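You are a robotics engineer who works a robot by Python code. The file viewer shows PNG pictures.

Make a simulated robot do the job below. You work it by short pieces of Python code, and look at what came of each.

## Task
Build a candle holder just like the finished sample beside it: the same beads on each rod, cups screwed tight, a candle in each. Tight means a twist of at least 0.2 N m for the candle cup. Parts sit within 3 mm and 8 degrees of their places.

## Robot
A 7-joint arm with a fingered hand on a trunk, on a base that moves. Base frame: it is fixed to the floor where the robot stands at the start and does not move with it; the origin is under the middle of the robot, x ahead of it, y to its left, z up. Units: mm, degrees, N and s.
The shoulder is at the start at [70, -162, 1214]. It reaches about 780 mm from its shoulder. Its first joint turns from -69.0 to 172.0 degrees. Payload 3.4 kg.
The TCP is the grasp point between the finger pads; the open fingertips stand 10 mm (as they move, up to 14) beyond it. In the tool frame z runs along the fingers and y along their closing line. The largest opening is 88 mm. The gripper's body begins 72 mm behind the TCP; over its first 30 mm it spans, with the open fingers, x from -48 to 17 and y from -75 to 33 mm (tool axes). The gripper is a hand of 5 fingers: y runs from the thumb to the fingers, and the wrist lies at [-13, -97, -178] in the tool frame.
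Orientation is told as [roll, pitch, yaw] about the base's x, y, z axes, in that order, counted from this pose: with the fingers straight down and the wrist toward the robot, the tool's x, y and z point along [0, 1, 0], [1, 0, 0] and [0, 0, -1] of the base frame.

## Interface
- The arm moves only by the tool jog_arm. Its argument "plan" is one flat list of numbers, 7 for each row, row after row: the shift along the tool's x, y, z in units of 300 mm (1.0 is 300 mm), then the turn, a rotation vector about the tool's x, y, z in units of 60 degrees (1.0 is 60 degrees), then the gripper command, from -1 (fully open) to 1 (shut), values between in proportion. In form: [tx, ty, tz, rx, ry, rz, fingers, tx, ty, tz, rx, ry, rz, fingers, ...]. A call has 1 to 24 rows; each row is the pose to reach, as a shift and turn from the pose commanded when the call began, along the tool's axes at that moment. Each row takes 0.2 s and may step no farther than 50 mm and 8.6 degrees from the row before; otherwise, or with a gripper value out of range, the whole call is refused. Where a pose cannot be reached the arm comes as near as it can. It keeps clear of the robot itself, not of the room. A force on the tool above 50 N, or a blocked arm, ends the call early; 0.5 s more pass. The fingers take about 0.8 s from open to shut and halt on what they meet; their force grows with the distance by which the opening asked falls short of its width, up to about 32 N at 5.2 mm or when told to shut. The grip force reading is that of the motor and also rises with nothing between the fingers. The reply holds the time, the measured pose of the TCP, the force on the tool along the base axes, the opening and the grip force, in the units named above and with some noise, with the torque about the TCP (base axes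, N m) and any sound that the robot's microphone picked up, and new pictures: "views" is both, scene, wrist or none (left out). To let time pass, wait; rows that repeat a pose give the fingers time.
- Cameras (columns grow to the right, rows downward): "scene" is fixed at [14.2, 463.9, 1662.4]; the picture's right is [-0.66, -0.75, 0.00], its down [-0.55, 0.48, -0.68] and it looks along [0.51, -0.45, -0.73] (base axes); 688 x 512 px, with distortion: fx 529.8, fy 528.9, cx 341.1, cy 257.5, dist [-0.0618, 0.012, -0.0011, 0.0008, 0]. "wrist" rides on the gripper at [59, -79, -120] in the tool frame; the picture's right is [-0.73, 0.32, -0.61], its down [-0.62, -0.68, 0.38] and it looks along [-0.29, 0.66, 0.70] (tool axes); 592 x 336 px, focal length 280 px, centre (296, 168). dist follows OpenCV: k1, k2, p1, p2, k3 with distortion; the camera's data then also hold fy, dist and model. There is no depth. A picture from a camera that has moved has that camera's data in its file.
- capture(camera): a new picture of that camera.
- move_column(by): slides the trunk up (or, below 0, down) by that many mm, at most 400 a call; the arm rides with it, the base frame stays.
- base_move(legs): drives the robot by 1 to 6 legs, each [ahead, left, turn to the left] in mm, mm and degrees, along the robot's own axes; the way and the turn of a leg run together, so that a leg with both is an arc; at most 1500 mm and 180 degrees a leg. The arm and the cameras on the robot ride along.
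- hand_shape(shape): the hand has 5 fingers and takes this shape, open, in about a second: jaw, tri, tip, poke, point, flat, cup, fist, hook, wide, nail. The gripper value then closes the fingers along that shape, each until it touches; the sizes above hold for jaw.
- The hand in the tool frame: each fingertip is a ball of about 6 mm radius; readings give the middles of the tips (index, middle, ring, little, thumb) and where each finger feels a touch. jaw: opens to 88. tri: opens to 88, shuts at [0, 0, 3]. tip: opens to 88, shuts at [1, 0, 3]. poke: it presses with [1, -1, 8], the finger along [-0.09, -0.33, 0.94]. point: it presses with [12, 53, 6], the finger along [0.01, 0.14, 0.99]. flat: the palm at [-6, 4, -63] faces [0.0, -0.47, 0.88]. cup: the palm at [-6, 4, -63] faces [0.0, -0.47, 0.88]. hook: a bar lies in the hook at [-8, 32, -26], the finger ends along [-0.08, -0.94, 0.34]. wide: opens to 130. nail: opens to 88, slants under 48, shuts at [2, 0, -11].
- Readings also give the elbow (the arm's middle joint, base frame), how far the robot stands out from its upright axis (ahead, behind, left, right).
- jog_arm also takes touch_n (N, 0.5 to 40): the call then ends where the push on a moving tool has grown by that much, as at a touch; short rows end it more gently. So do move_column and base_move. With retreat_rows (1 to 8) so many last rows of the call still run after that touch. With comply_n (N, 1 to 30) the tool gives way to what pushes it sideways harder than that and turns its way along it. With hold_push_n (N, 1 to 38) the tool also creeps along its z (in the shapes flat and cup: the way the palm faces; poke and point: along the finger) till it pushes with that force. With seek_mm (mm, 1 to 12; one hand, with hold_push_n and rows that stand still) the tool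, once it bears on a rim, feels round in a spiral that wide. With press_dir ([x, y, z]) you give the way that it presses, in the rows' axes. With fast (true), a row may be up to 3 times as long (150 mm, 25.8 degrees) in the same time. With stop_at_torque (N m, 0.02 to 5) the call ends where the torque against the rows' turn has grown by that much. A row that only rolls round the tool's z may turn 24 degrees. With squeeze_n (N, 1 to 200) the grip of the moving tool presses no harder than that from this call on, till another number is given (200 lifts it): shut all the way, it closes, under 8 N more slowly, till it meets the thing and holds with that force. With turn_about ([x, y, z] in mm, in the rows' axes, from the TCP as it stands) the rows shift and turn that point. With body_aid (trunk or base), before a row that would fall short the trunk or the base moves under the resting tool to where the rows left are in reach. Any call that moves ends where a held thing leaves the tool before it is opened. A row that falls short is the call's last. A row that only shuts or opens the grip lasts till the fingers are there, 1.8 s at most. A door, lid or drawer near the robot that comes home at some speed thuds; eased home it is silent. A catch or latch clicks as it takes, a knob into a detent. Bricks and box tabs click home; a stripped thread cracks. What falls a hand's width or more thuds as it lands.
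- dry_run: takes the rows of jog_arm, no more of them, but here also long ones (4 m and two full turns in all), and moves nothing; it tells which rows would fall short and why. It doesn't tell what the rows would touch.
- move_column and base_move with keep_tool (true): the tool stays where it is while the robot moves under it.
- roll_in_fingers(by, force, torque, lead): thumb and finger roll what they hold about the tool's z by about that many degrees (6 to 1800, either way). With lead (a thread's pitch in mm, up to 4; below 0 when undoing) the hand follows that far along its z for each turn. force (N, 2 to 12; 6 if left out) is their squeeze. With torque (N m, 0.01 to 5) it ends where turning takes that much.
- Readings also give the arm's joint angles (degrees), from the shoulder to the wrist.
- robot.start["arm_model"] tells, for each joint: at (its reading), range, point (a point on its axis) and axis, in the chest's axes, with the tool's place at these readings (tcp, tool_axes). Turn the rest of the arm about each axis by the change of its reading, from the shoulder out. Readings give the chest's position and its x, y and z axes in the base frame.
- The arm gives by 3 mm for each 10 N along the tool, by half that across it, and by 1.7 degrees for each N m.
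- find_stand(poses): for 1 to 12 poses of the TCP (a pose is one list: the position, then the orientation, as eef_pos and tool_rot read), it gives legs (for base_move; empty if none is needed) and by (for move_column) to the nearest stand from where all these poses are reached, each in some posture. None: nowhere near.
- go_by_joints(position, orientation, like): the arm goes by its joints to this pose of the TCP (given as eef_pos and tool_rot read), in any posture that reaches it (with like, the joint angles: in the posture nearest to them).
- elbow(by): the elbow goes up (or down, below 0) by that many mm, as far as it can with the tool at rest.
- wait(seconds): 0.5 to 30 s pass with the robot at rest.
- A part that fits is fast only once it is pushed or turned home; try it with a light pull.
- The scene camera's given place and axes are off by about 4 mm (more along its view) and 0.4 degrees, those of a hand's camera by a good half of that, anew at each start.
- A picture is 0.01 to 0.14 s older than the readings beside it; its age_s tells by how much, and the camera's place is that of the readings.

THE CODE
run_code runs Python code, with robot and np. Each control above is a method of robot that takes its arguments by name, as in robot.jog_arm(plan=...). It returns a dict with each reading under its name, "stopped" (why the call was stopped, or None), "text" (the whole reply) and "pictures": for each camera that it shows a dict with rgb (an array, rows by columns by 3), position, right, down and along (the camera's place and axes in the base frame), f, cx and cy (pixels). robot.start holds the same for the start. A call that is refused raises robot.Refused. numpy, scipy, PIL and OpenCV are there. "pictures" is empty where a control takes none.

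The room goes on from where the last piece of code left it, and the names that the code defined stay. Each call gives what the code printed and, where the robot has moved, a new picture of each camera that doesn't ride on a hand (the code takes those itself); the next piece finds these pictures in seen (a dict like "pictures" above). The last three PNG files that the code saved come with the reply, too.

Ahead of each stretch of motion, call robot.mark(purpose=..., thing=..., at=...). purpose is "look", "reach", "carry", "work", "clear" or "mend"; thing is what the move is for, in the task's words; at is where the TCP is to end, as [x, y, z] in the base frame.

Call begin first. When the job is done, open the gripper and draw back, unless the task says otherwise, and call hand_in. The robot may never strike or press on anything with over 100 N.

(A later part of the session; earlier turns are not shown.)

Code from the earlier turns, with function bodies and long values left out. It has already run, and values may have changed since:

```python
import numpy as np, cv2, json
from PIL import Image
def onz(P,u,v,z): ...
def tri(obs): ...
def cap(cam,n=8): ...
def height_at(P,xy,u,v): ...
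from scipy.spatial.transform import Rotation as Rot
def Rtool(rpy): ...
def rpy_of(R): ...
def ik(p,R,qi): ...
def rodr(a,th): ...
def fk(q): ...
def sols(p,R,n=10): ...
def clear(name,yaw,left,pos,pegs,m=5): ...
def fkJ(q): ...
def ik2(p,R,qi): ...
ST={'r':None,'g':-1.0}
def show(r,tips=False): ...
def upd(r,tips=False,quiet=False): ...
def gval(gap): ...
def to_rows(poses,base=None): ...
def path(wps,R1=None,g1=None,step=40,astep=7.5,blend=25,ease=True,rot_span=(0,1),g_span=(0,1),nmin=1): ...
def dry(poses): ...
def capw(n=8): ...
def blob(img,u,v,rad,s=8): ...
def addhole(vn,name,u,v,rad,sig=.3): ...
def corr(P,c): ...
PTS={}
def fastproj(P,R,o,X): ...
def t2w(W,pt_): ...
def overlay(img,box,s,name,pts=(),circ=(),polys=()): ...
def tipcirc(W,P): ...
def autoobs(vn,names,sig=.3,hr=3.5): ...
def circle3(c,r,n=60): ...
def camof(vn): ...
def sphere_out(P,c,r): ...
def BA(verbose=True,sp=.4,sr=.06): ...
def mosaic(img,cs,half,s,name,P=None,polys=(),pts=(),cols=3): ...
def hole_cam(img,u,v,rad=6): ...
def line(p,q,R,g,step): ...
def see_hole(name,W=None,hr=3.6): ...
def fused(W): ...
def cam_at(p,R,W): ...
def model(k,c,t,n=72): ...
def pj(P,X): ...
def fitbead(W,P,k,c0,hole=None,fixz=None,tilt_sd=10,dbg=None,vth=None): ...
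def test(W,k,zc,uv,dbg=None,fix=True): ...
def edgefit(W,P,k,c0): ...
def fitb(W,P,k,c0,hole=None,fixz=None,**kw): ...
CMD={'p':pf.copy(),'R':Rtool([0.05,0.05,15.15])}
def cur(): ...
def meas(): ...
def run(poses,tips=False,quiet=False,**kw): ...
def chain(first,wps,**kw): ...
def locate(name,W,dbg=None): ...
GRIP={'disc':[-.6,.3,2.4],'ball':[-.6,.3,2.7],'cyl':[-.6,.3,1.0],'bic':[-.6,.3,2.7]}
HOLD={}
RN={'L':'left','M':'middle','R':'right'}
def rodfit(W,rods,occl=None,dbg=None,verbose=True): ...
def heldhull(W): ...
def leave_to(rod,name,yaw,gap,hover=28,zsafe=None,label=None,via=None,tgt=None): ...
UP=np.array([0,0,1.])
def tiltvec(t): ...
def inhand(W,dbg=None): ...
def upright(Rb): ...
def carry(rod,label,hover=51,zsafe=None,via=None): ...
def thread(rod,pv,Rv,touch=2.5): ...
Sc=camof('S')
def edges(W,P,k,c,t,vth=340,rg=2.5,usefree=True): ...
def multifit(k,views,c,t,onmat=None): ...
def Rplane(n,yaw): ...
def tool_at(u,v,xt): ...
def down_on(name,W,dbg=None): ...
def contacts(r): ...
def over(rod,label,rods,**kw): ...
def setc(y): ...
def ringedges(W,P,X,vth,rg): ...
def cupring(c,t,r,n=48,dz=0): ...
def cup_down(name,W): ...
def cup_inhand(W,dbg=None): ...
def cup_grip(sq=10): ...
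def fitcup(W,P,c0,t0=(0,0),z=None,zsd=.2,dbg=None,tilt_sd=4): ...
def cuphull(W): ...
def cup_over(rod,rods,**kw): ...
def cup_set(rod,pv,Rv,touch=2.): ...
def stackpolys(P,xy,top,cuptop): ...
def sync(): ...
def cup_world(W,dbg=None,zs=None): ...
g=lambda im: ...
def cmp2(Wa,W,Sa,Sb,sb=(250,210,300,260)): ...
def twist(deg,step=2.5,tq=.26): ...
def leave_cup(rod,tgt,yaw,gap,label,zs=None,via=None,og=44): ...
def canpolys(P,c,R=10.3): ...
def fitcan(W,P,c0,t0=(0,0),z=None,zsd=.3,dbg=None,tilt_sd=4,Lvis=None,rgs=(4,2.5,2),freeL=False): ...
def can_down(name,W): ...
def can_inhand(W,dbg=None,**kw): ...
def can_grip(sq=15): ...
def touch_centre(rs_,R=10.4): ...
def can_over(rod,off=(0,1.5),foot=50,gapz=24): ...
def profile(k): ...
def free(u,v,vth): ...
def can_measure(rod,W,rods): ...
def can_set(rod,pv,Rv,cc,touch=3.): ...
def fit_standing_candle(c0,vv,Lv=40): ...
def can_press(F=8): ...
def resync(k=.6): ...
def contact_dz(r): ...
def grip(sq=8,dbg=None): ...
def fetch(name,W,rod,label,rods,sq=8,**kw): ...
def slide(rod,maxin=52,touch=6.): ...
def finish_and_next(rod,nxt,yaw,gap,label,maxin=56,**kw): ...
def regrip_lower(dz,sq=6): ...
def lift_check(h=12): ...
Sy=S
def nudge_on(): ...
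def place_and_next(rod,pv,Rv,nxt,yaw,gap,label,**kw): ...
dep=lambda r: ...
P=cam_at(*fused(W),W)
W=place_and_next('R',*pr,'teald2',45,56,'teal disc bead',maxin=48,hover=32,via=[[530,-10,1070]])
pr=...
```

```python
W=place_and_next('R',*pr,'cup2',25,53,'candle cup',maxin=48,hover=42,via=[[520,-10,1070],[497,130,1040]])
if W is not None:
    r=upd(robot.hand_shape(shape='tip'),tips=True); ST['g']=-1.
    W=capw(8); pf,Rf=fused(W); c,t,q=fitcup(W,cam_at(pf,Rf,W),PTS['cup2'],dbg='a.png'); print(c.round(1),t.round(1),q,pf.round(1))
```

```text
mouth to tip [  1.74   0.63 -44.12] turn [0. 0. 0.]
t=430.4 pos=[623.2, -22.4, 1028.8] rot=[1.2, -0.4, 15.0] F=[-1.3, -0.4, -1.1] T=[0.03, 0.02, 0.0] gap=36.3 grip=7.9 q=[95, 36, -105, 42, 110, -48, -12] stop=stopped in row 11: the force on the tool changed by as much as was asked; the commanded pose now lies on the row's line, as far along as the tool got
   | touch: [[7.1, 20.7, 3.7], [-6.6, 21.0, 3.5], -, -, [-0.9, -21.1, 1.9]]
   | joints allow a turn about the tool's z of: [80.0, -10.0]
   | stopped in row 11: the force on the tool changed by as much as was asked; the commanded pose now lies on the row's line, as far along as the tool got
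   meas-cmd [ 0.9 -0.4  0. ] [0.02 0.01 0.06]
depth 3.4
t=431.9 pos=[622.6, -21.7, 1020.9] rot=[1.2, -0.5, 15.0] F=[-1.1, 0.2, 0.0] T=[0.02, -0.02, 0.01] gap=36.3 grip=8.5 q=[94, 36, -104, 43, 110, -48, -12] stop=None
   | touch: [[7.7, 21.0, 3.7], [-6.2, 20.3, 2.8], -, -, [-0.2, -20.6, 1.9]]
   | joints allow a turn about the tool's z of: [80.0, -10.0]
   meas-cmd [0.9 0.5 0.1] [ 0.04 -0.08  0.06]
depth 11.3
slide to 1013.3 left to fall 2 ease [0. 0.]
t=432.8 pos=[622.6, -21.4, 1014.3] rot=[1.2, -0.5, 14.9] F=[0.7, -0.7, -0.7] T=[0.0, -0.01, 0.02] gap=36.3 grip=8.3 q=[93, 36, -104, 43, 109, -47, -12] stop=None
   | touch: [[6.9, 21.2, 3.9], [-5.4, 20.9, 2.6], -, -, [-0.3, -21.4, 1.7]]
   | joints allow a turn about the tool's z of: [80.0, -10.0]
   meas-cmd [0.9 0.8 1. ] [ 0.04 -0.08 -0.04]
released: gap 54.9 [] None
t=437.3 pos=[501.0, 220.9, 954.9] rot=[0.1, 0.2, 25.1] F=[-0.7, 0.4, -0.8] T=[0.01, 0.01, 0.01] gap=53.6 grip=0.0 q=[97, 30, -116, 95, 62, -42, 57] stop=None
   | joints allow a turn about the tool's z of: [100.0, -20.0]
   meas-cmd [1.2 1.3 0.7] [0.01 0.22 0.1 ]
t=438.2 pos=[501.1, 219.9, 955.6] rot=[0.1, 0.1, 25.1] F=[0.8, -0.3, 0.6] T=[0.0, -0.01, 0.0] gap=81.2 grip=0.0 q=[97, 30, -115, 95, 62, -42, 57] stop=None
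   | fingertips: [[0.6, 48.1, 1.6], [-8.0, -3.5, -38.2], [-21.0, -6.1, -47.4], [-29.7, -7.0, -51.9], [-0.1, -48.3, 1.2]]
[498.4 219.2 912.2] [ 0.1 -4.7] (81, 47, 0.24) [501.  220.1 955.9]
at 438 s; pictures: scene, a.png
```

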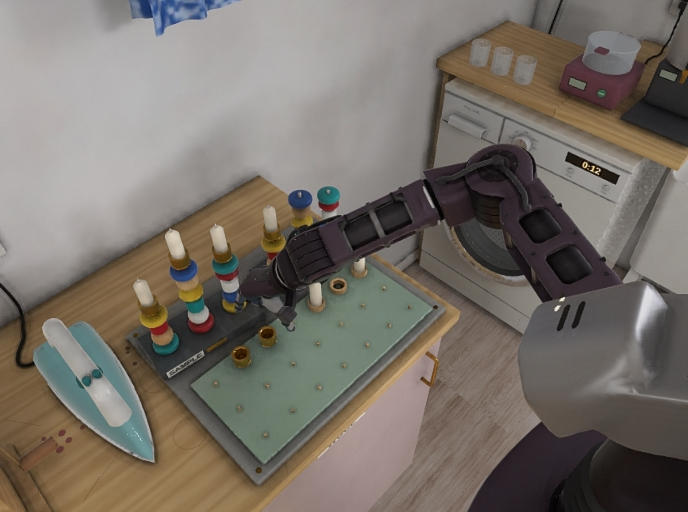

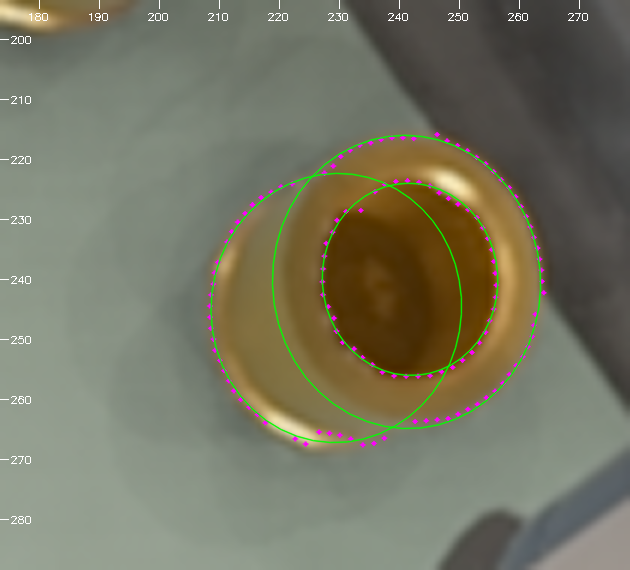

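```python
def cup_down(name,W):
    pf,Rf=fused(W); c,t,q=fitcup(W,cam_at(pf,Rf,W),PTS[name]); p,Rm=cur(); delta=(c-Rf@GRIP['cup'])-pf; print('cup',c.round(1),t.round(1),q,'delta',delta.round(1))
    g0=ST['g']; g1=gval(42)
    r=run([(p+np.r_[delta[:2]*a,delta[2]*b_],Rm,g0+(g1-g0)*h) for a,b_,h in [(.5,.08,.4),(1,.22,.8),(1,.42,1),(1,.62,1),(1,.8,1),(1,.93,1),(1,1,1)]],touch_n=4.,tips=True)
    W=capw(8); pf,Rf=fused(W); c,t,q=fitcup(W,cam_at(pf,Rf,W),PTS[name]); ct=Rf.T@(c-pf); print('pre',c.round(1),t.round(1),q,'in tool',ct.round(2))
    HOLD.clear(); HOLD.update(name=name,pre=ct,bias=Rf.T@(tiltvec(t)-UP),Wpre=W); return r
def cup_fetch(name,W,rod,rods,**kw):
    resync(); r=cup_down(name,W)
    if r['stopped'] is not None: return None
    r=cup_grip(); HOLD['g']=(HOLD['ct'].copy(),HOLD['ax'].copy())
    if r.get('touch') is None or np.degrees(np.linalg.norm(HOLD['ax'][:2]))>4 or abs(HOLD['ct'][0]-.4)>2.5: print('CHECK'); return None
    out=cup_over(rod,rods,**kw); resync(); return out
pr=cup_fetch('cup2',W,'R','RM',zsafe=1020,via=[[505,60,1090],[548,-18,1102]])
```

```text
cup [498.4 219.2 912.2] [ 0.1 -4.7] (81, 47, 0.24) delta [ -2.5  -1.2 -51.2]
t=442.9 pos=[497.6, 218.7, 903.5] rot=[0.1, 0.1, 25.1] F=[-0.9, -0.4, 0.0] T=[-0.03, 0.01, 0.0] gap=41.4 grip=0.1 q=[90, 29, -116, 92, 53, -39, 62] stop=None
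   | fingertips: [[-0.3, 26.8, 2.8], [-6.1, -3.1, -39.6], [-20.7, -6.8, -45.8], [-30.7, -7.4, -51.4], [-0.3, -27.5, 2.7]]
   | joints allow a turn about the tool's z of: [110.0, -10.0]
   meas-cmd [-0.8 -0.2 -0.5] [ 0.02 -0.    0.02]
pre [498.6 219.6 911.9] [-0.2 -4.7] (65, 39, 0.47) in tool [ 0.46  1.36 -7.98]
t=444.3 pos=[499.1, 218.8, 902.0] rot=[0.1, 0.1, 25.1] F=[0.7, 0.5, 0.2] T=[-0.01, 0.0, -0.01] gap=27.7 grip=10.4 q=[90, 29, -116, 92, 53, -39, 62] stop=None
   | mean force: [-0.17, 0.05, 0.16]
   | fingertips: [[1.2, 19.9, 3.0], [-7.2, -3.4, -41.5], [-21.0, -5.9, -49.6], [-29.8, -7.5, -53.8], [1.2, -16.3, 2.1]]
   | touch: [[0.2, 17.1, 3.7], -, -, -, [2.1, -13.8, 2.1]]
   | joints allow a turn about the tool's z of: [110.0, -10.0]
   meas-cmd [-0.1 -0.5 -2. ] [ 0.02 -0.    0.02]
cup in hand [ 0.52  1.64 -7.88] lean xy deg [0.5 2.8] raw [ 2.6 -1.4] was [ 0.46  1.36 -7.98] (41, 33, 0.3)
t=448.0 pos=[618.2, -24.6, 1080.2] rot=[0.4, -2.8, 15.2] F=[0.9, 0.8, -0.8] T=[-0.03, 0.02, 0.0] gap=24.6 grip=9.9 q=[100, 39, -103, 49, 106, -51, -8] stop=None
   | touch: [[0.3, 17.5, 2.3], -, -, -, [2.3, -12.2, 2.1]]
   | joints allow a turn about the tool's z of: [80.0, -20.0]
   meas-cmd [-0.8 -1.5 -0.5] [-0.07 -0.05  0.21]
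cup in hand [ 0.82  1.32 -7.94] lean xy deg [0.6 3.1] raw [ 2.8 -1.1] was [ 0.46  1.36 -7.98] (42, 33, 0.29)
rodfit shift [ 0.08 -0.42 -0.02 -0.01 -0.    0.  ] sd [0.47 0.65 0.63] {'Mt': (1, -0.07, 0.0), 'Rt': (1, 0.09, 0.0)}
at 448 s; pictures: scene, b.png, a.png
```

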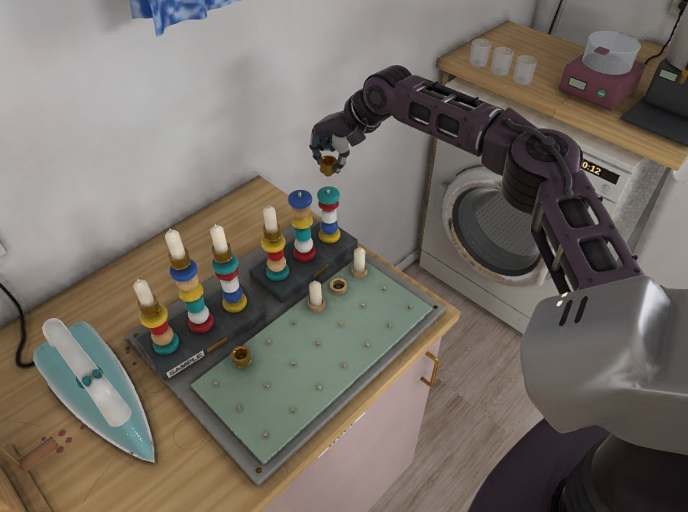

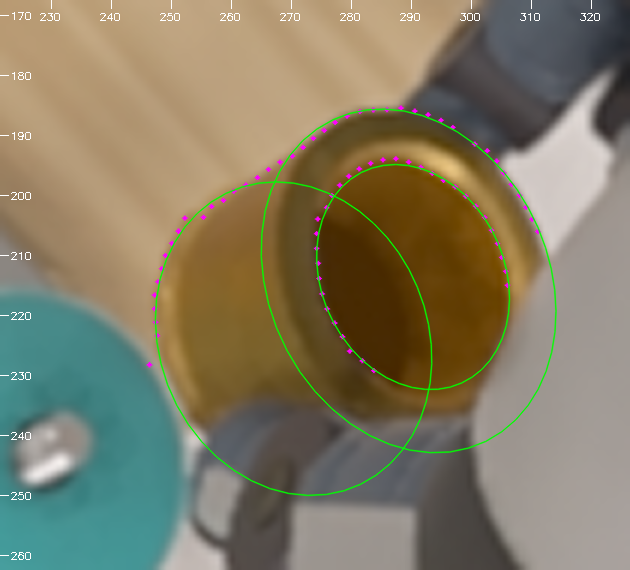

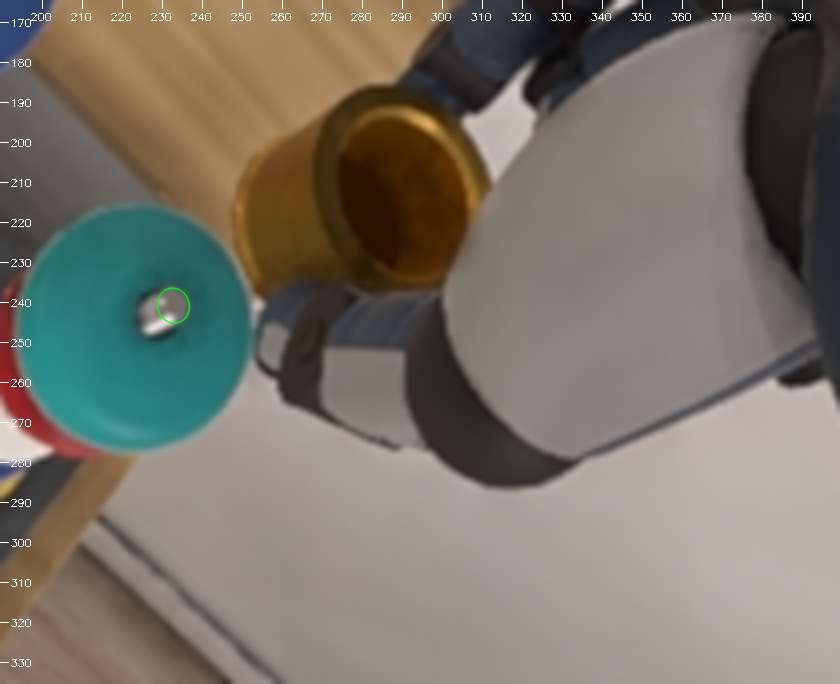

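```python
HOLD['ax']=np.array([.01,.014,-1.]); HOLD['ax']/=np.linalg.norm(HOLD['ax'])
def cup_seat(rod,pr):
    r=cup_set(rod,*pr); W=capw(4); d=HOLD['zc']-fused(W)[0][2]; print('depth',d.round(1))
    if d<3: return r,W
    p,Rm=cur(); F=np.array(r['wrist_force'])[:2]; q=p+np.r_[np.clip(F*.5,-1,1),0]
    r=run([(q,Rm,1.)]*4,hold_push_n=3); W=capw(10); print('depth',(HOLD['zc']-fused(W)[0][2]).round(1)); return r,W
r,W=cup_seat('R',pr); cup_inhand(W)
S=cap('scene',10); u,v=pj(Sc,PTS['rodRt'])[0].astype(int); sbR=(u-25,v-28,u+25,v+22)
Image.fromarray(np.hstack([overlay(g(W['img']),(210,175,330,275),5,None),overlay(g(S['img']),sbR,10,None)])).save('a.png'); Wa,Sa=W,S
```

```text
mouth to tip [  0.33   0.98 -35.31] turn [-0.3  2.   0. ]
t=451.6 pos=[619.7, -21.4, 1042.0] rot=[0.4, -0.9, 15.2] F=[0.3, -0.1, -0.4] T=[-0.01, -0.01, -0.03] gap=25.2 grip=9.9 q=[98, 38, -106, 47, 108, -48, -9] stop=stopped in row 14: the force on the tool changed by as much as was asked; the commanded pose now lies on the row's line, as far along as the tool got
   | fingertips: [[-1.0, 20.1, 2.6], [-6.8, -1.0, -48.5], [-20.9, -4.2, -55.0], [-31.1, -5.0, -59.0], [-0.1, -16.9, 2.1]]
   | touch: [[-0.8, 15.9, 2.7], -, -, -, [0.6, -13.3, 2.1]]
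   | joints allow a turn about the tool's z of: [80.0, -10.0]
   | stopped in row 14: the force on the tool changed by as much as was asked; the commanded pose now lies on the row's line, as far along as the tool got
   meas-cmd [0.9 1.6 0. ] [-0.17 -0.18  0.09]
depth 3.6
t=452.6 pos=[619.7, -23.8, 1037.3] rot=[0.4, -0.9, 15.2] F=[2.9, 0.7, 1.0] T=[0.0, 0.04, 0.03] gap=26.7 grip=10.1 q=[97, 38, -106, 47, 108, -48, -10] stop=None
   | mean force: [1.77, 0.39, -0.27]
   | touch: [[0.3, 16.2, 3.0], -, -, -, [0.3, -12.0, 2.0]]
   | joints allow a turn about the tool's z of: [80.0, -10.0]
   meas-cmd [0. 0. 0.] [-0.17 -0.18  0.09]
depth 7.7
cup in hand [-0.69  2.46 -7.92] lean xy deg [1.  2.4] raw [ 3.2 -1.8] was [ 0.46  1.36 -7.98] (43, 36, 0.38)
at 453 s; pictures: scene, a.png
```

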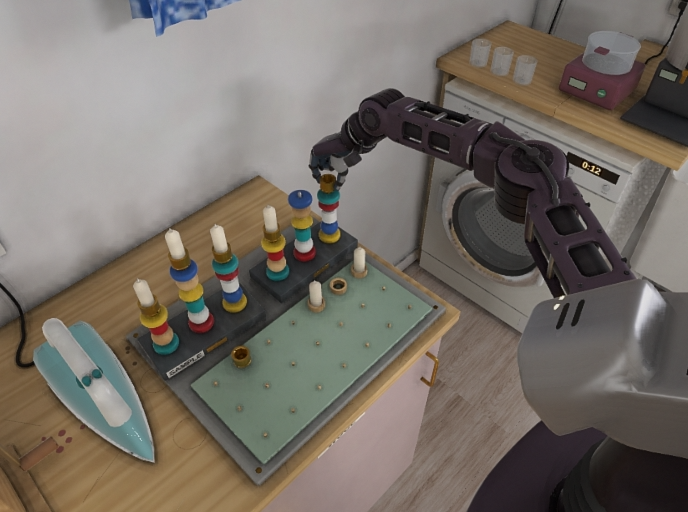

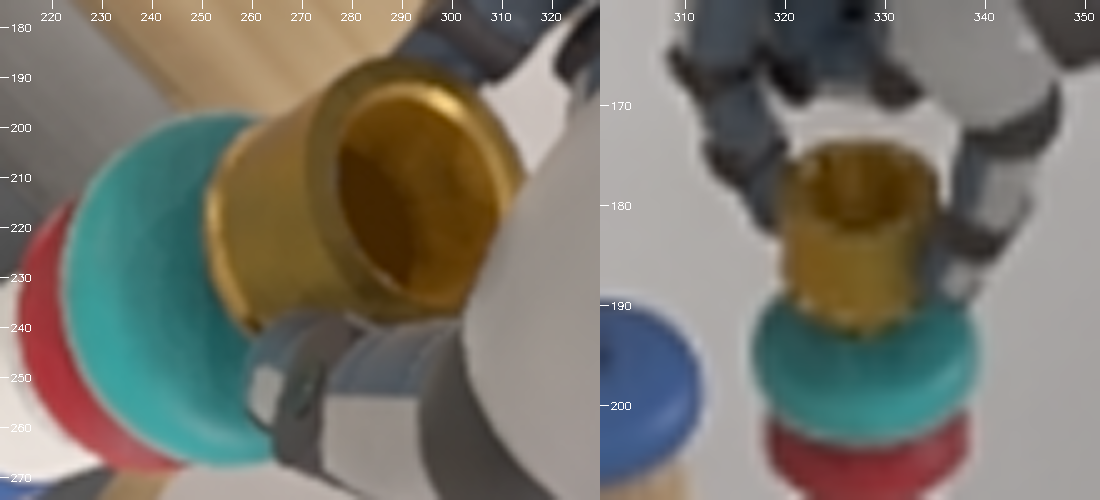

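```python
p,Rm=cur(); r=run([(p+[1.4,.2,0],Rm,1.)]*4,hold_push_n=2.5)
Wa=capw(8); Sa=cap('scene',8)
r=upd(robot.roll_in_fingers(by=1260,force=7,torque=0.06,lead=1.0),tips=True); sync()
W=capw(10); Sb=cap('scene',10); cmp2(Wa,W,Sa,Sb,sbR)
```

```text
t=453.7 pos=[621.1, -23.3, 1038.5] rot=[0.4, -0.8, 15.2] F=[-0.3, -1.6, 2.2] T=[-0.03, 0.03, 0.03] gap=26.7 grip=10.0 q=[97, 37, -106, 46, 109, -48, -10] stop=None
   | mean force: [0.16, -0.65, 2.45]
   | touch: [[0.1, 16.6, 2.9], -, -, -, [-0.6, -12.5, 2.5]]
   | joints allow a turn about the tool's z of: [80.0, -20.0]
   meas-cmd [0. 0. 0.] [-0.2  -0.08  0.09]
t=495.6 pos=[619.2, -22.5, 1034.6] rot=[0.5, -0.8, 14.7] F=[-0.1, -0.3, 0.7] T=[-0.01, 0.0, 0.0] gap=34.6 grip=0.0 q=[97, 37, -106, 46, 108, -48, -9] stop=the twist at the wrist rose to the torque asked for
   | fingertips: [[-0.3, 23.4, 3.3], [-7.8, -1.8, -42.7], [-20.6, -4.5, -50.2], [-30.5, -5.4, -55.2], [0.0, -22.5, 1.8]]
   | fingers rolled: 905.0
   | strokes: 21
   | stopped: the twist at the wrist rose to the torque asked for
at 496 s; pictures: scene, a.png
```

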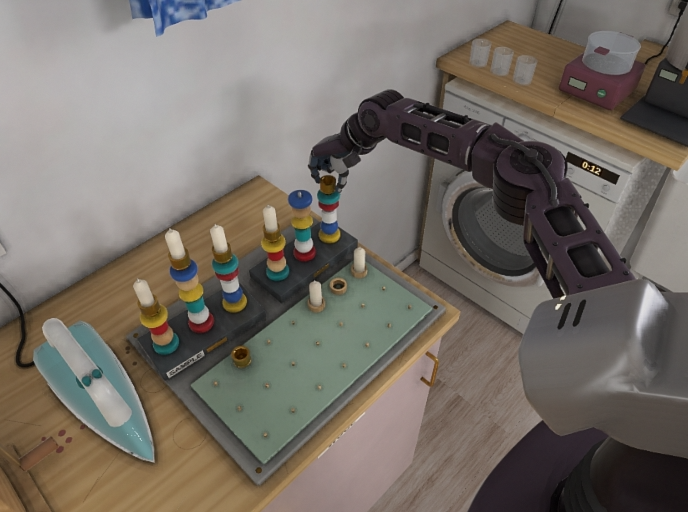

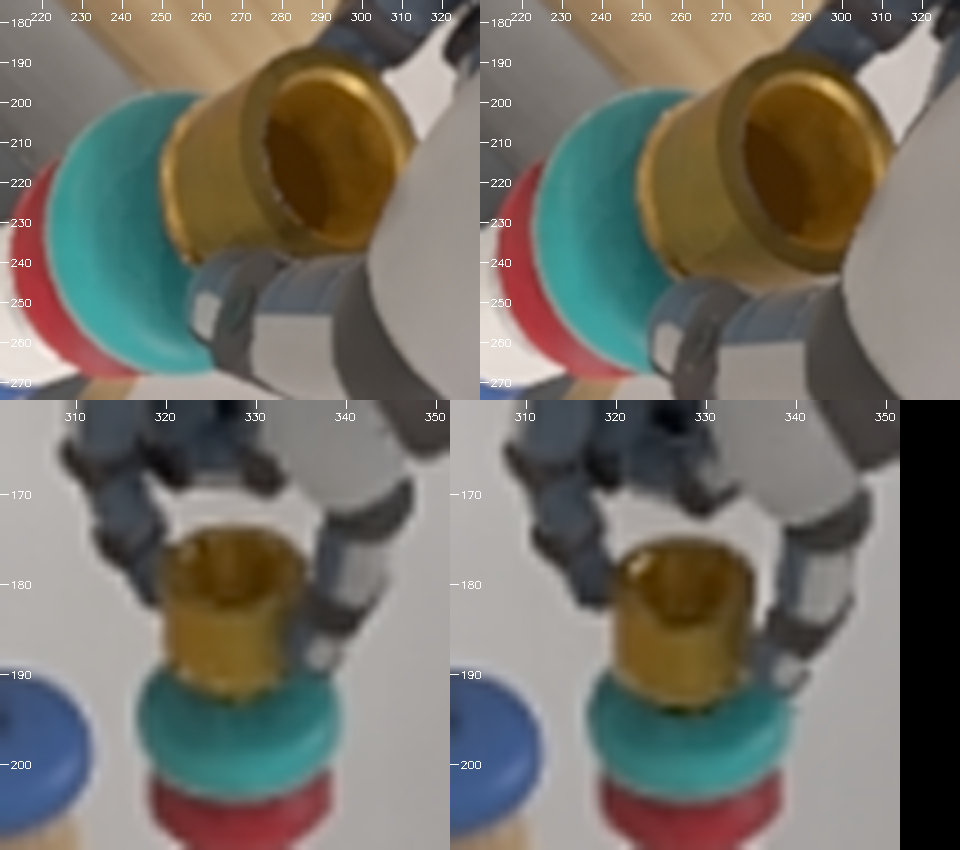

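```python
def firm_twist(rod,top,W,deg=50,tq=.28):
    pf,Rf=fused(W); c,t,q=fitcup(W,cam_at(pf,Rf,W),np.r_[PTS[f'rod{rod}t'][:2],top]); ct=Rf.T@(c-pf); print('cup in tool',ct.round(1),q)
    CMD['p']=pf; p,Rm=cur(); tp=p+Rm@np.r_[np.clip(ct[:2]-[.2,.3],-2,2)*.8,0]; ST['g']=gval(35)
    robot.mark(purpose='work',thing=f'tighten the candle cup on the {RN[rod]} rod',at=[float(x) for x in tp])
    r=run([(tp,Rm,gval(32)),(tp,Rm,1.),(tp,Rm,1.),(tp,Rm,1.)],squeeze_n=30,tips=True)
    return twist(deg,tq=tq)
r=firm_twist('R',1043.5,W)
```

```text
cup in tool [-0.3  0.9 -7.9] (47, 38, 0.23)
t=497.3 pos=[620.7, -22.7, 1033.6] rot=[0.6, -0.8, 14.7] F=[0.0, 1.4, 0.7] T=[0.01, 0.0, -0.1] gap=24.5 grip=17.8 q=[96, 37, -106, 46, 108, -48, -10] stop=None
   | mean force: [-0.37, 1.84, -0.16]
   | fingertips: [[3.3, 18.2, 3.3], [-7.6, -3.3, -48.4], [-21.0, -6.0, -53.0], [-30.6, -5.8, -58.8], [0.6, -16.6, 1.8]]
   | touch: [[2.5, 14.8, 3.6], -, -, -, [0.6, -12.9, 2.8]]
   | joints allow a turn about the tool's z of: [80.0, -10.0]
   meas-cmd [ 1.1  0.2 -1.9] [0.1  0.03 0.  ]
t=502.1 pos=[621.0, -20.2, 1034.0] rot=[1.2, -0.1, -17.8] F=[1.5, 3.1, -0.4] T=[-0.01, -0.03, 0.25] gap=21.6 grip=30.2 q=[105, 34, -123, 57, 88, -47, 48] stop=stopped in row 14: the torque grew by the amount asked; the commanded pose is now the measured one
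   | fingertips: [[0.8, 16.3, 2.8], [-7.2, -2.7, -49.5], [-21.0, -3.8, -54.6], [-30.8, -4.5, -59.4], [2.4, -14.9, 2.4]]
   | touch: [[0.6, 15.0, 3.3], -, -, -, [0.4, -11.7, 0.9]]
   | joints allow a turn about the tool's z of: [50.0, -50.0]
   | stopped in row 14: the torque grew by the amount asked; the commanded pose is now the measured one
at 502 s; pictures: scene
```

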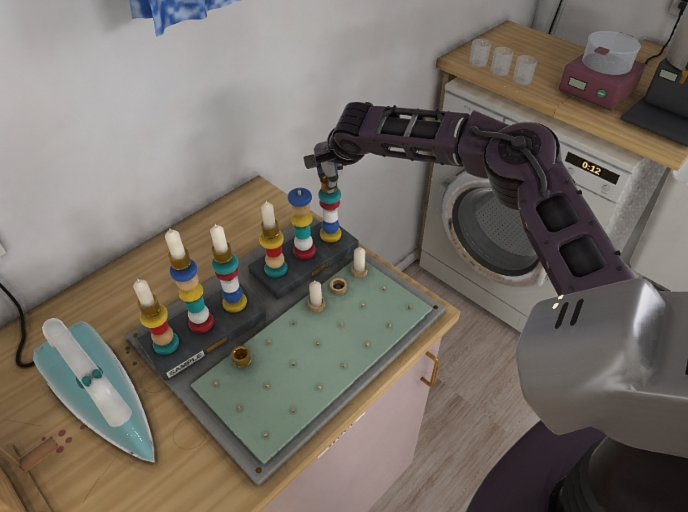

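```python
S=cap('scene',12)
Image.fromarray(np.hstack([overlay(g(Sb['img']),(235,165,375,310),5,None),overlay(g(S['img']),(235,165,375,310),5,None)])).save('a.png')
def shift(A,B,u,v,h=7):
    a=A[v-h:v+h+1,u-h:u+h+1].astype(np.float32); b=B[v-h-6:v+h+7,u-h-6:u+h+7].astype(np.float32); s=6
    a=cv2.resize(a,None,fx=s,fy=s,interpolation=cv2.INTER_CUBIC); b=cv2.resize(b,None,fx=s,fy=s,interpolation=cv2.INTER_CUBIC)
    m=cv2.matchTemplate(b,a,cv2.TM_CCOEFF_NORMED); y,x=np.unravel_index(m.argmax(),m.shape); return round(x/s-6,1),round(y/s-6,1),round(float(m.max()),2)
for nm,(u,v) in {'L candle':(269,211),'L foot':(278,274),'M top':(300,200),'M foot':(305,255),'R foot':(330,237),'plate':(321,269),'bl':(250,271),'fl':(281,296),'fc':(355,241),'sample':(217,229)}.items():
    print(nm,shift(Sb['img'],S['img'],u,v),shift(Sy['img'],Sb['img'],u,v))
```

```text
L candle (np.float64(-2.2), np.float64(-3.7), 0.95) (np.float64(0.0), np.float64(-0.2), 1.0)
L foot (np.float64(-1.7), np.float64(-3.7), 1.0) (np.float64(0.0), np.float64(0.0), 1.0)
M top (np.float64(-0.3), np.float64(-2.0), 0.96) (np.float64(0.0), np.float64(0.2), 0.86)
M foot (np.float64(-0.2), np.float64(-2.2), 1.0) (np.float64(0.0), np.float64(0.0), 1.0)
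R foot (np.float64(1.2), np.float64(-0.8), 0.99) (np.float64(-5.8), np.float64(-1.5), 0.2)
plate (np.float64(-3.0), np.float64(-0.2), 0.79) (np.float64(0.0), np.float64(0.0), 0.98)
bl (np.float64(-0.8), np.float64(-4.7), 0.99) (np.float64(0.0), np.float64(0.0), 1.0)
fl (np.float64(-3.7), np.float64(-3.7), 0.94) (np.float64(0.2), np.float64(-0.2), 0.97)
fc (np.float64(0.3), np.float64(-0.2), 0.99) (np.float64(0.0), np.float64(0.0), 1.0)
sample (np.float64(0.0), np.float64(0.0), 1.0) (np.float64(0.0), np.float64(0.0), 1.0)
at 502 s; pictures: a.png
```

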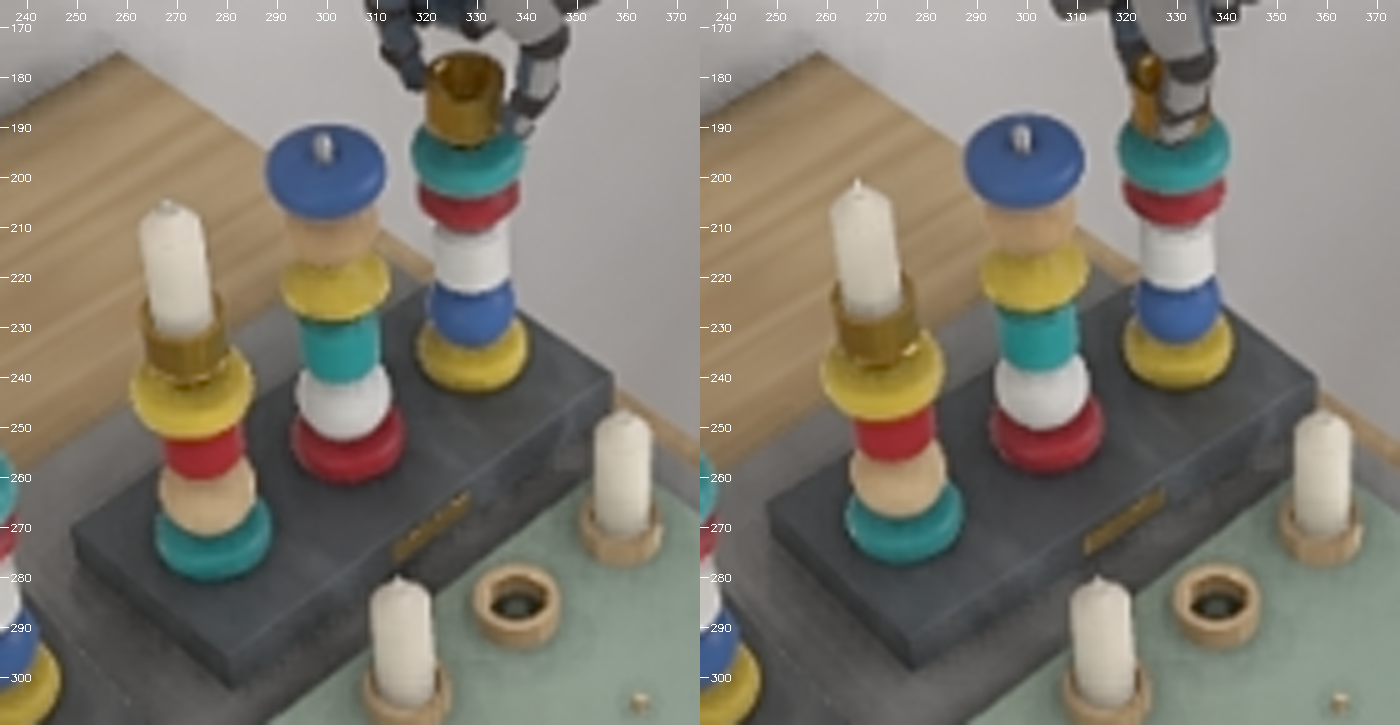

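```python
pm,Rm_=meas(); CMD['p']=pm; CMD['R']=Rm_
p,Rm=cur(); r=run([(p+[.6,1.2,0],Rm,1.)]*6,hold_push_n=11)
def twist_push(deg,tq,F=11,step=2.):
    p,Rm=cur(); n=int(round(deg/step))
    ps=[(p,Rm@Rot.from_euler('z',step*(i+1),degrees=True).as_matrix(),1.) for i in range(n)]
    r=robot.jog_arm(plan=to_rows(ps),stop_at_torque=tq,hold_push_n=F); upd(r,True); ST['g']=1.; sync(); return r
S1_=cap('scene',8); print('L foot',shift(S['img'],S1_['img'],276,270))
T0=r['ft_torque'][2]
r=twist_push(12,float(np.clip(.32-T0,.04,.12)))
S2_=cap('scene',8); print('L foot',shift(S['img'],S2_['img'],276,270))
```

```text
t=503.4 pos=[625.3, -16.4, 1028.1] rot=[1.6, -0.2, -18.3] F=[4.0, 4.1, 1.2] T=[-0.01, 0.07, -0.04] gap=12.7 grip=30.3 q=[104, 33, -123, 55, 88, -47, 48] stop=stopped in row 4: the held thing left the tool; the commanded pose is now the measured one
   | mean force: [4.06, 1.95, 2.04]
   | touch: [[2.7, -2.0, -4.9], -, -, -, -]
   | joints allow a turn about the tool's z of: [50.0, -50.0]
   | stopped in row 4: the held thing left the tool; the commanded pose is now the measured one
   meas-cmd [0. 0. 0.] [ 0.35 -0.22 -0.5 ]
L foot (np.float64(1.2), np.float64(0.0), 0.99)
t=505.1 pos=[625.2, -15.0, 1021.6] rot=[1.5, -0.2, -30.1] F=[6.5, 3.9, 9.3] T=[-0.18, 0.2, 0.05] gap=12.4 grip=29.8 q=[103, 29, -125, 54, 84, -52, 63] stop=None
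   | fingertips: [[4.3, -6.1, -3.7], [-6.8, -0.7, -50.8], [-20.6, -3.5, -55.0], [-31.0, -4.6, -60.2], [11.4, 12.7, -9.4]]
   | touch: [-, [-10.1, 3.9, -27.1], -, -, -]
   | joints allow a turn about the tool's z of: [30.0, -60.0]
L foot (np.float64(1.2), np.float64(0.0), 0.99)
at 505 s; pictures: scene
```

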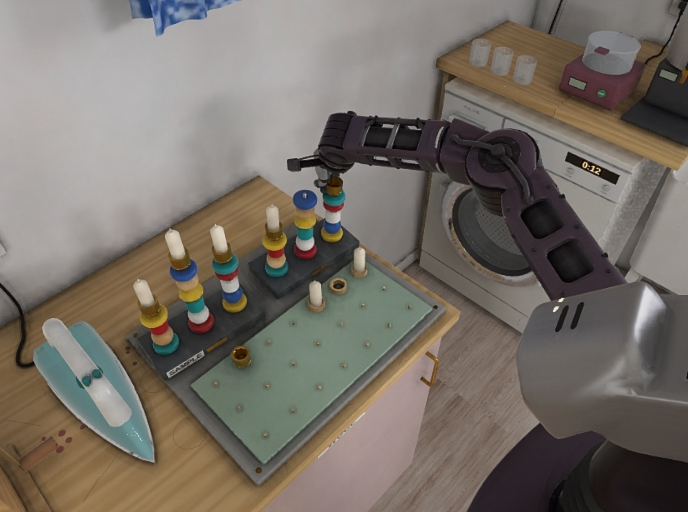

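```python
S3=cap('scene',12); W=capw(10)
Image.fromarray(np.hstack([overlay(g(S['img']),(235,140,375,310),5,None),overlay(g(S3['img']),(235,140,375,310),5,None)])).save('a.png')
P=cam_at(*fused(W),W); overlay(g(W['img']),(100,60,440,336),3,'b.png',circ=tipcirc(W,P))
for nm,(u,v) in {'L candle':(267,207),'L foot':(276,270),'M top':(300,198),'M foot':(305,253),'R foot':(331,236),'R top':(331,205),'bl':(249,266),'fl':(277,292),'fc':(355,241),'sample':(217,229)}.items():
    print(nm,[float(x) for x in shift(S['img'],S3['img'],u,v)])
```

```text
L candle [5.0, 3.0, 0.96]
L foot [1.2, 0.0, 0.99]
M top [5.3, 3.0, 0.95]
M foot [1.7, 0.0, 0.99]
R foot [1.5, -0.2, 0.99]
R top [3.7, 1.8, 0.97]
bl [0.2, -2.2, 0.98]
fl [0.2, -0.2, 0.97]
fc [0.5, 0.0, 0.99]
sample [0.0, 0.0, 1.0]
at 505 s; pictures: a.png, b.png
```

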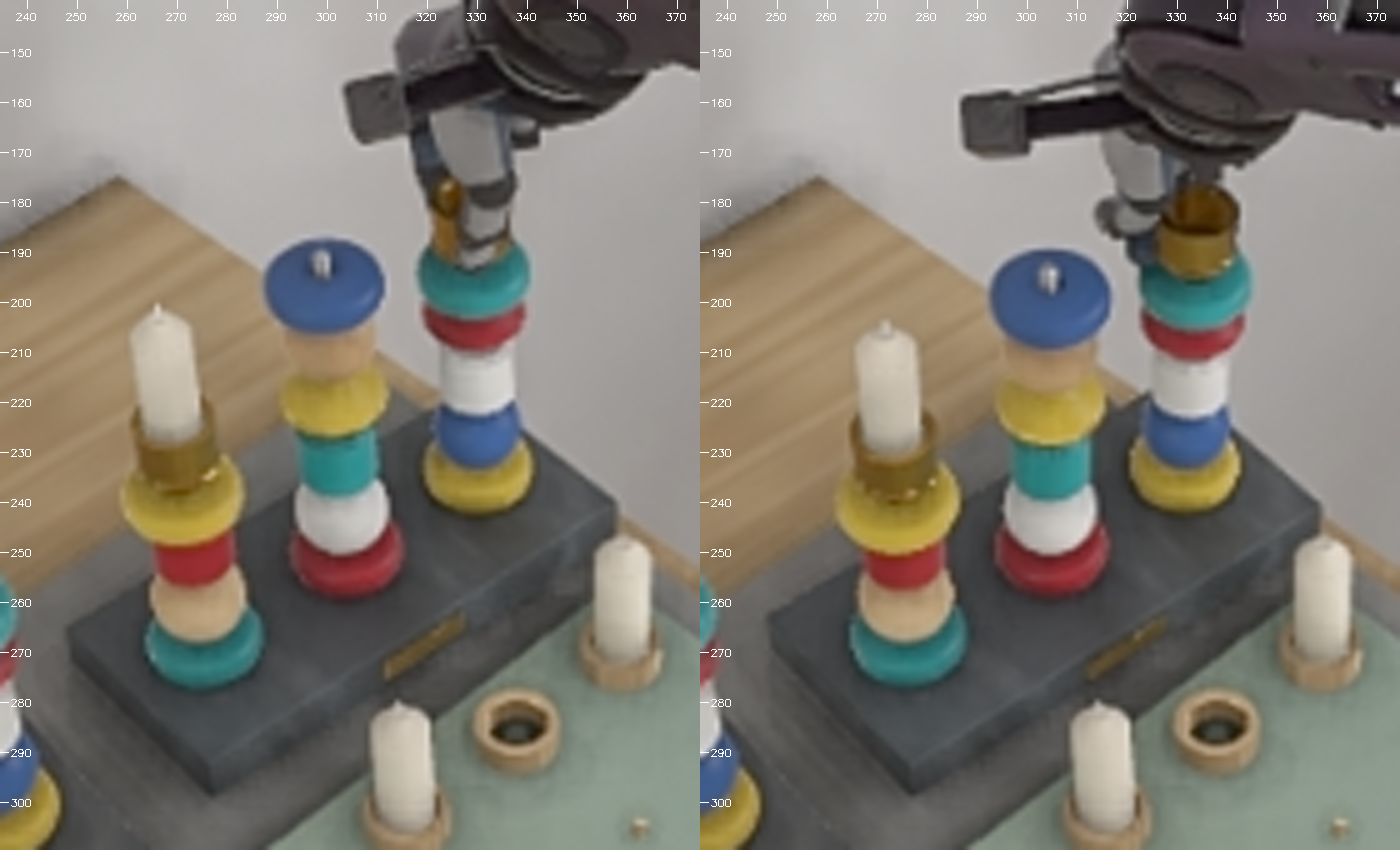

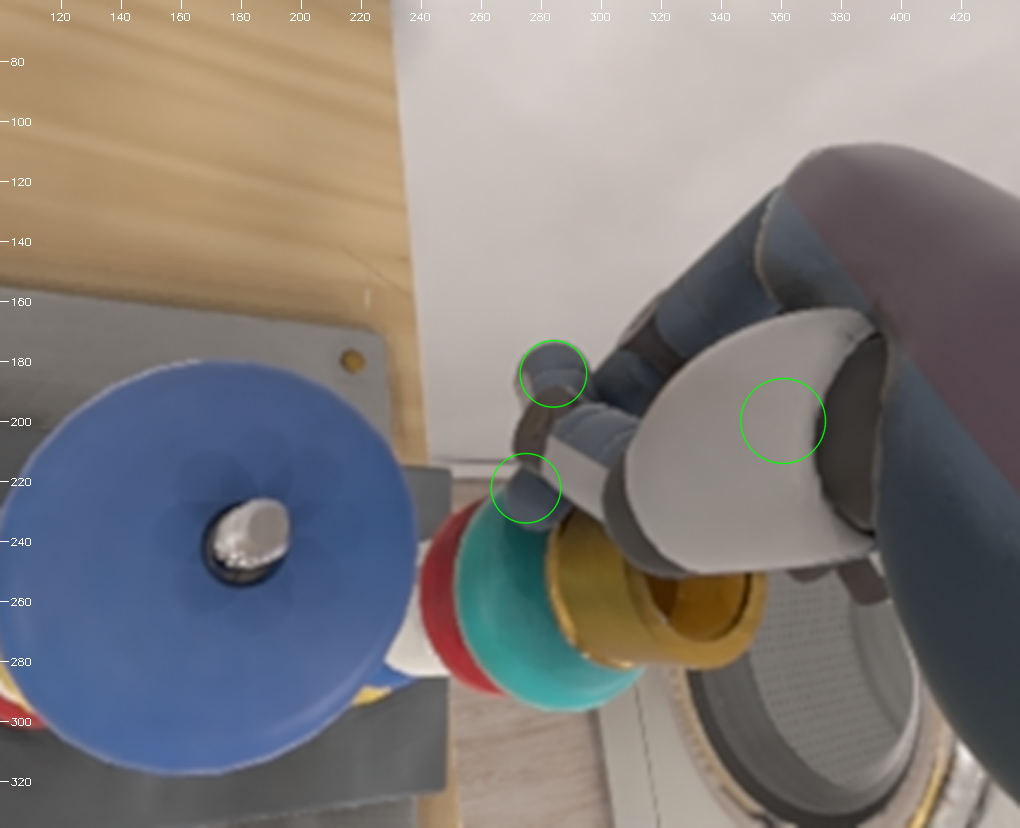

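```python
p,Rm=cur(); robot.mark(purpose='mend',thing='let the tipped candle holder settle back',at=[float(p[0]+8),float(p[1]+6),float(p[2]+45)])
steps=[(1,.7,.7),(2.2,1.5,1.4),(3.5,2.4,2.1),(5,3.4,2.8),(6.5,4.4,3.6),(8,5.4,4.5),(9.5,6.4,5.6),(11,7.4,7),(12,8,9),(13,8.5,12),(13,8.5,17),(13,8.5,25),(11,7,35),(8,5,45)]
r=run([(p+np.array(s_),Rm,1.) for s_ in steps],tips=True)
S4=cap('scene',12); W=capw(8)
Image.fromarray(np.hstack([overlay(g(S['img']),(235,140,375,310),4,None),overlay(g(S4['img']),(235,140,375,310),4,None)])).save('a.png')
for nm,(u,v) in {'L candle':(267,207),'L foot':(276,270),'M top':(300,198),'M foot':(305,253),'R foot':(331,236),'R top':(331,205),'bl':(249,266),'fl':(277,292),'fc':(355,241)}.items():
    print(nm,[float(x) for x in shift(S['img'],S4['img'],u,v)])
```

```text
t=506.5 pos=[630.7, -14.4, 1022.6] rot=[1.6, 0.1, -30.3] F=[4.4, 1.4, 1.6] T=[-0.04, 0.08, 0.01] gap=12.4 grip=30.0 q=[102, 29, -121, 51, 82, -54, 62] stop=stopped in row 6: the held thing left the tool; the commanded pose is now the measured one
   | fingertips: [[4.3, -6.1, -3.7], [-7.2, -1.8, -48.3], [-20.6, -3.5, -55.0], [-31.0, -4.6, -60.2], [11.4, 12.7, -9.4]]
   | touch: [-, [-8.8, 8.6, -24.4], -, -, [0.2, -8.5, -22.7]]
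   | joints allow a turn about the tool's z of: [30.0, -50.0]
   | stopped in row 6: the held thing left the tool; the commanded pose is now the measured one
   meas-cmd [ 1.8 -1.9 -1.2] [ 0.24  0.21 -0.2 ]
L candle [1.8, 1.0, 0.96]
L foot [0.5, -0.2, 1.0]
M top [2.2, 0.8, 0.97]
M foot [0.8, -0.2, 1.0]
R foot [0.8, 0.0, 0.99]
R top [1.5, 0.7, 0.98]
bl [0.0, -1.0, 0.99]
fl [-0.2, -0.3, 0.98]
fc [0.3, 0.0, 1.0]
at 506 s; pictures: scene, a.png
```

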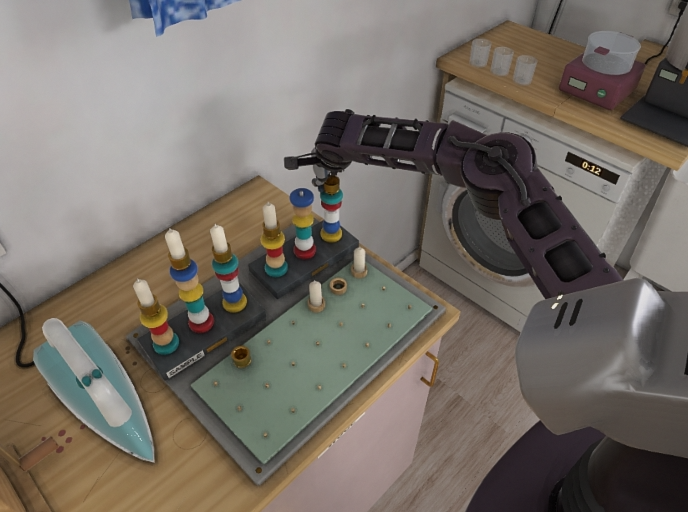

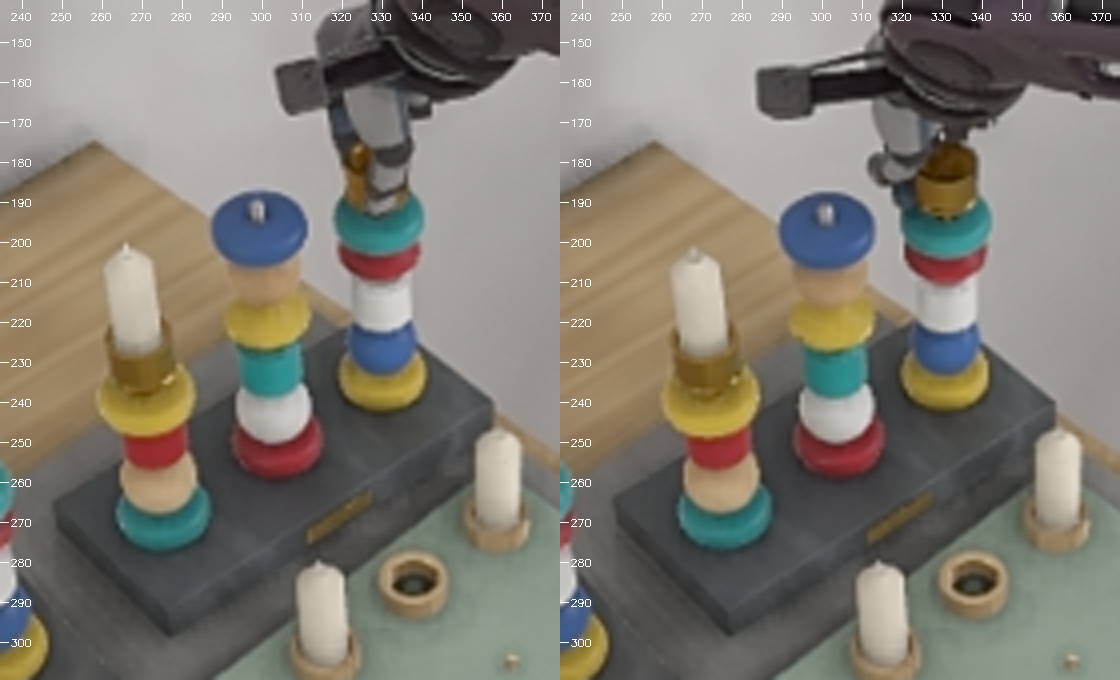

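```python
sync(); p,Rm=cur()
steps=[(1.2,1,.8),(2.6,2,1.8),(4,3,3),(5.5,4,4.5),(7,5,7),(8,5.5,11),(8,5.5,18),(7,5,28),(4,3,42)]
r=run([(p+np.array(s_),Rm,1.) for s_ in steps],tips=True)
S4=cap('scene',12)
for nm,(u,v) in {'L candle':(267,207),'L foot':(276,270),'M top':(300,198),'M foot':(305,253),'R foot':(331,236),'R top':(331,205),'bl':(249,266),'fl':(277,292),'fc':(355,241)}.items():
    print(nm,[float(x) for x in shift(S['img'],S4['img'],u,v)])
```

```text
t=507.9 pos=[633.5, -12.3, 1025.9] rot=[1.6, 0.0, -30.1] F=[0.5, 1.2, 0.7] T=[0.01, 0.02, 0.03] gap=0.3 grip=0.1 q=[101, 28, -120, 49, 83, -54, 60] stop=stopped in row 6: the held thing left the tool; the commanded pose is now the measured one
   | fingertips: [[2.4, 2.2, 2.7], [-6.3, -3.0, -39.7], [-20.5, -5.6, -47.1], [-30.8, -7.5, -52.6], [9.0, 1.9, 0.1]]
   | joints allow a turn about the tool's z of: [30.0, -50.0]
   | stopped in row 6: the held thing left the tool; the commanded pose is now the measured one
   meas-cmd [-0.5 -0.4  0.9] [-0.05 -0.09  0.2 ]
L candle [0.0, -0.2, 0.99]
L foot [0.2, -0.3, 1.0]
M top [0.2, -0.2, 0.96]
M foot [0.2, -0.2, 1.0]
R foot [0.3, 0.0, 1.0]
R top [0.3, 0.0, 0.99]
bl [0.2, -0.3, 0.99]
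fl [-0.2, -0.3, 0.99]
fc [0.3, 0.0, 0.99]
at 508 s; pictures: scene
```

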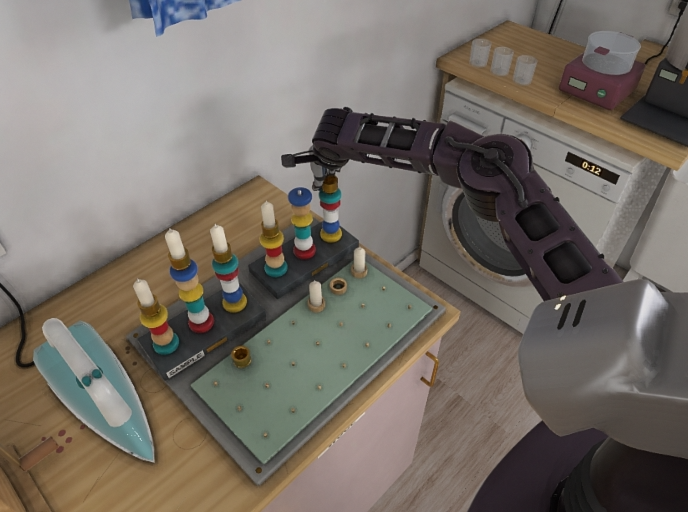

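```python
sync(); p,Rm=cur(); ST['g']=gval(2)
robot.mark(purpose='clear',thing='the candle cup on the right rod',at=[float(p[0]),float(p[1]),1095.])
first=[(p+np.array(s_),Rm,ST['g']) for s_ in [(1.5,1.5,3),(2.5,2,10),(2.5,2,22),(2,1,38)]]
b=PTS['cup1']
robot.mark(purpose='reach',thing='candle cup',at=[float(b[0]),float(b[1]),905.])
ps=chain(first,[[p[0],p[1],1098],[520,-10,1098],[485,150,1060],[b[0],b[1],b[2]+85],[b[0],b[1],b[2]+42]],R1=Rtool([0,0,25]),g1=gval(50),blend=25,step=42,rot_span=(.15,.7),g_span=(.05,.5))
print(len(ps)); r=run(ps,squeeze_n=10,tips=True); resync(.8)
W=capw(8); pf,Rf=fused(W); c,t,q=fitcup(W,cam_at(pf,Rf,W),PTS['cup1'],dbg='b.png'); print(c.round(1),t.round(1),q,pf.round(1))
S5=cap('scene',12); overlay(g(S5['img']),(235,160,375,310),5,'a.png');
```

```text
22
t=512.7 pos=[495.3, 277.6, 954.2] rot=[0.2, 0.2, 24.7] F=[0.6, -0.5, -0.5] T=[0.0, -0.01, 0.03] gap=47.9 grip=0.1 q=[99, 20, -118, 93, 60, -43, 67] stop=None
   | fingertips: [[0.4, 30.6, 3.9], [-6.6, -3.0, -38.7], [-20.5, -5.6, -47.1], [-30.8, -7.5, -52.6], [-0.5, -31.4, 2.9]]
   | joints allow a turn about the tool's z of: [100.0, -20.0]
   meas-cmd [ 0.1  0.1 -0. ] [ 0.1   0.27 -0.3 ]
[493.6 276.9 912.1] [-1.8 -5.3] (74, 48, 0.29) [495.4 277.9 953.9]
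at 513 s; pictures: scene, b.png, a.png
```

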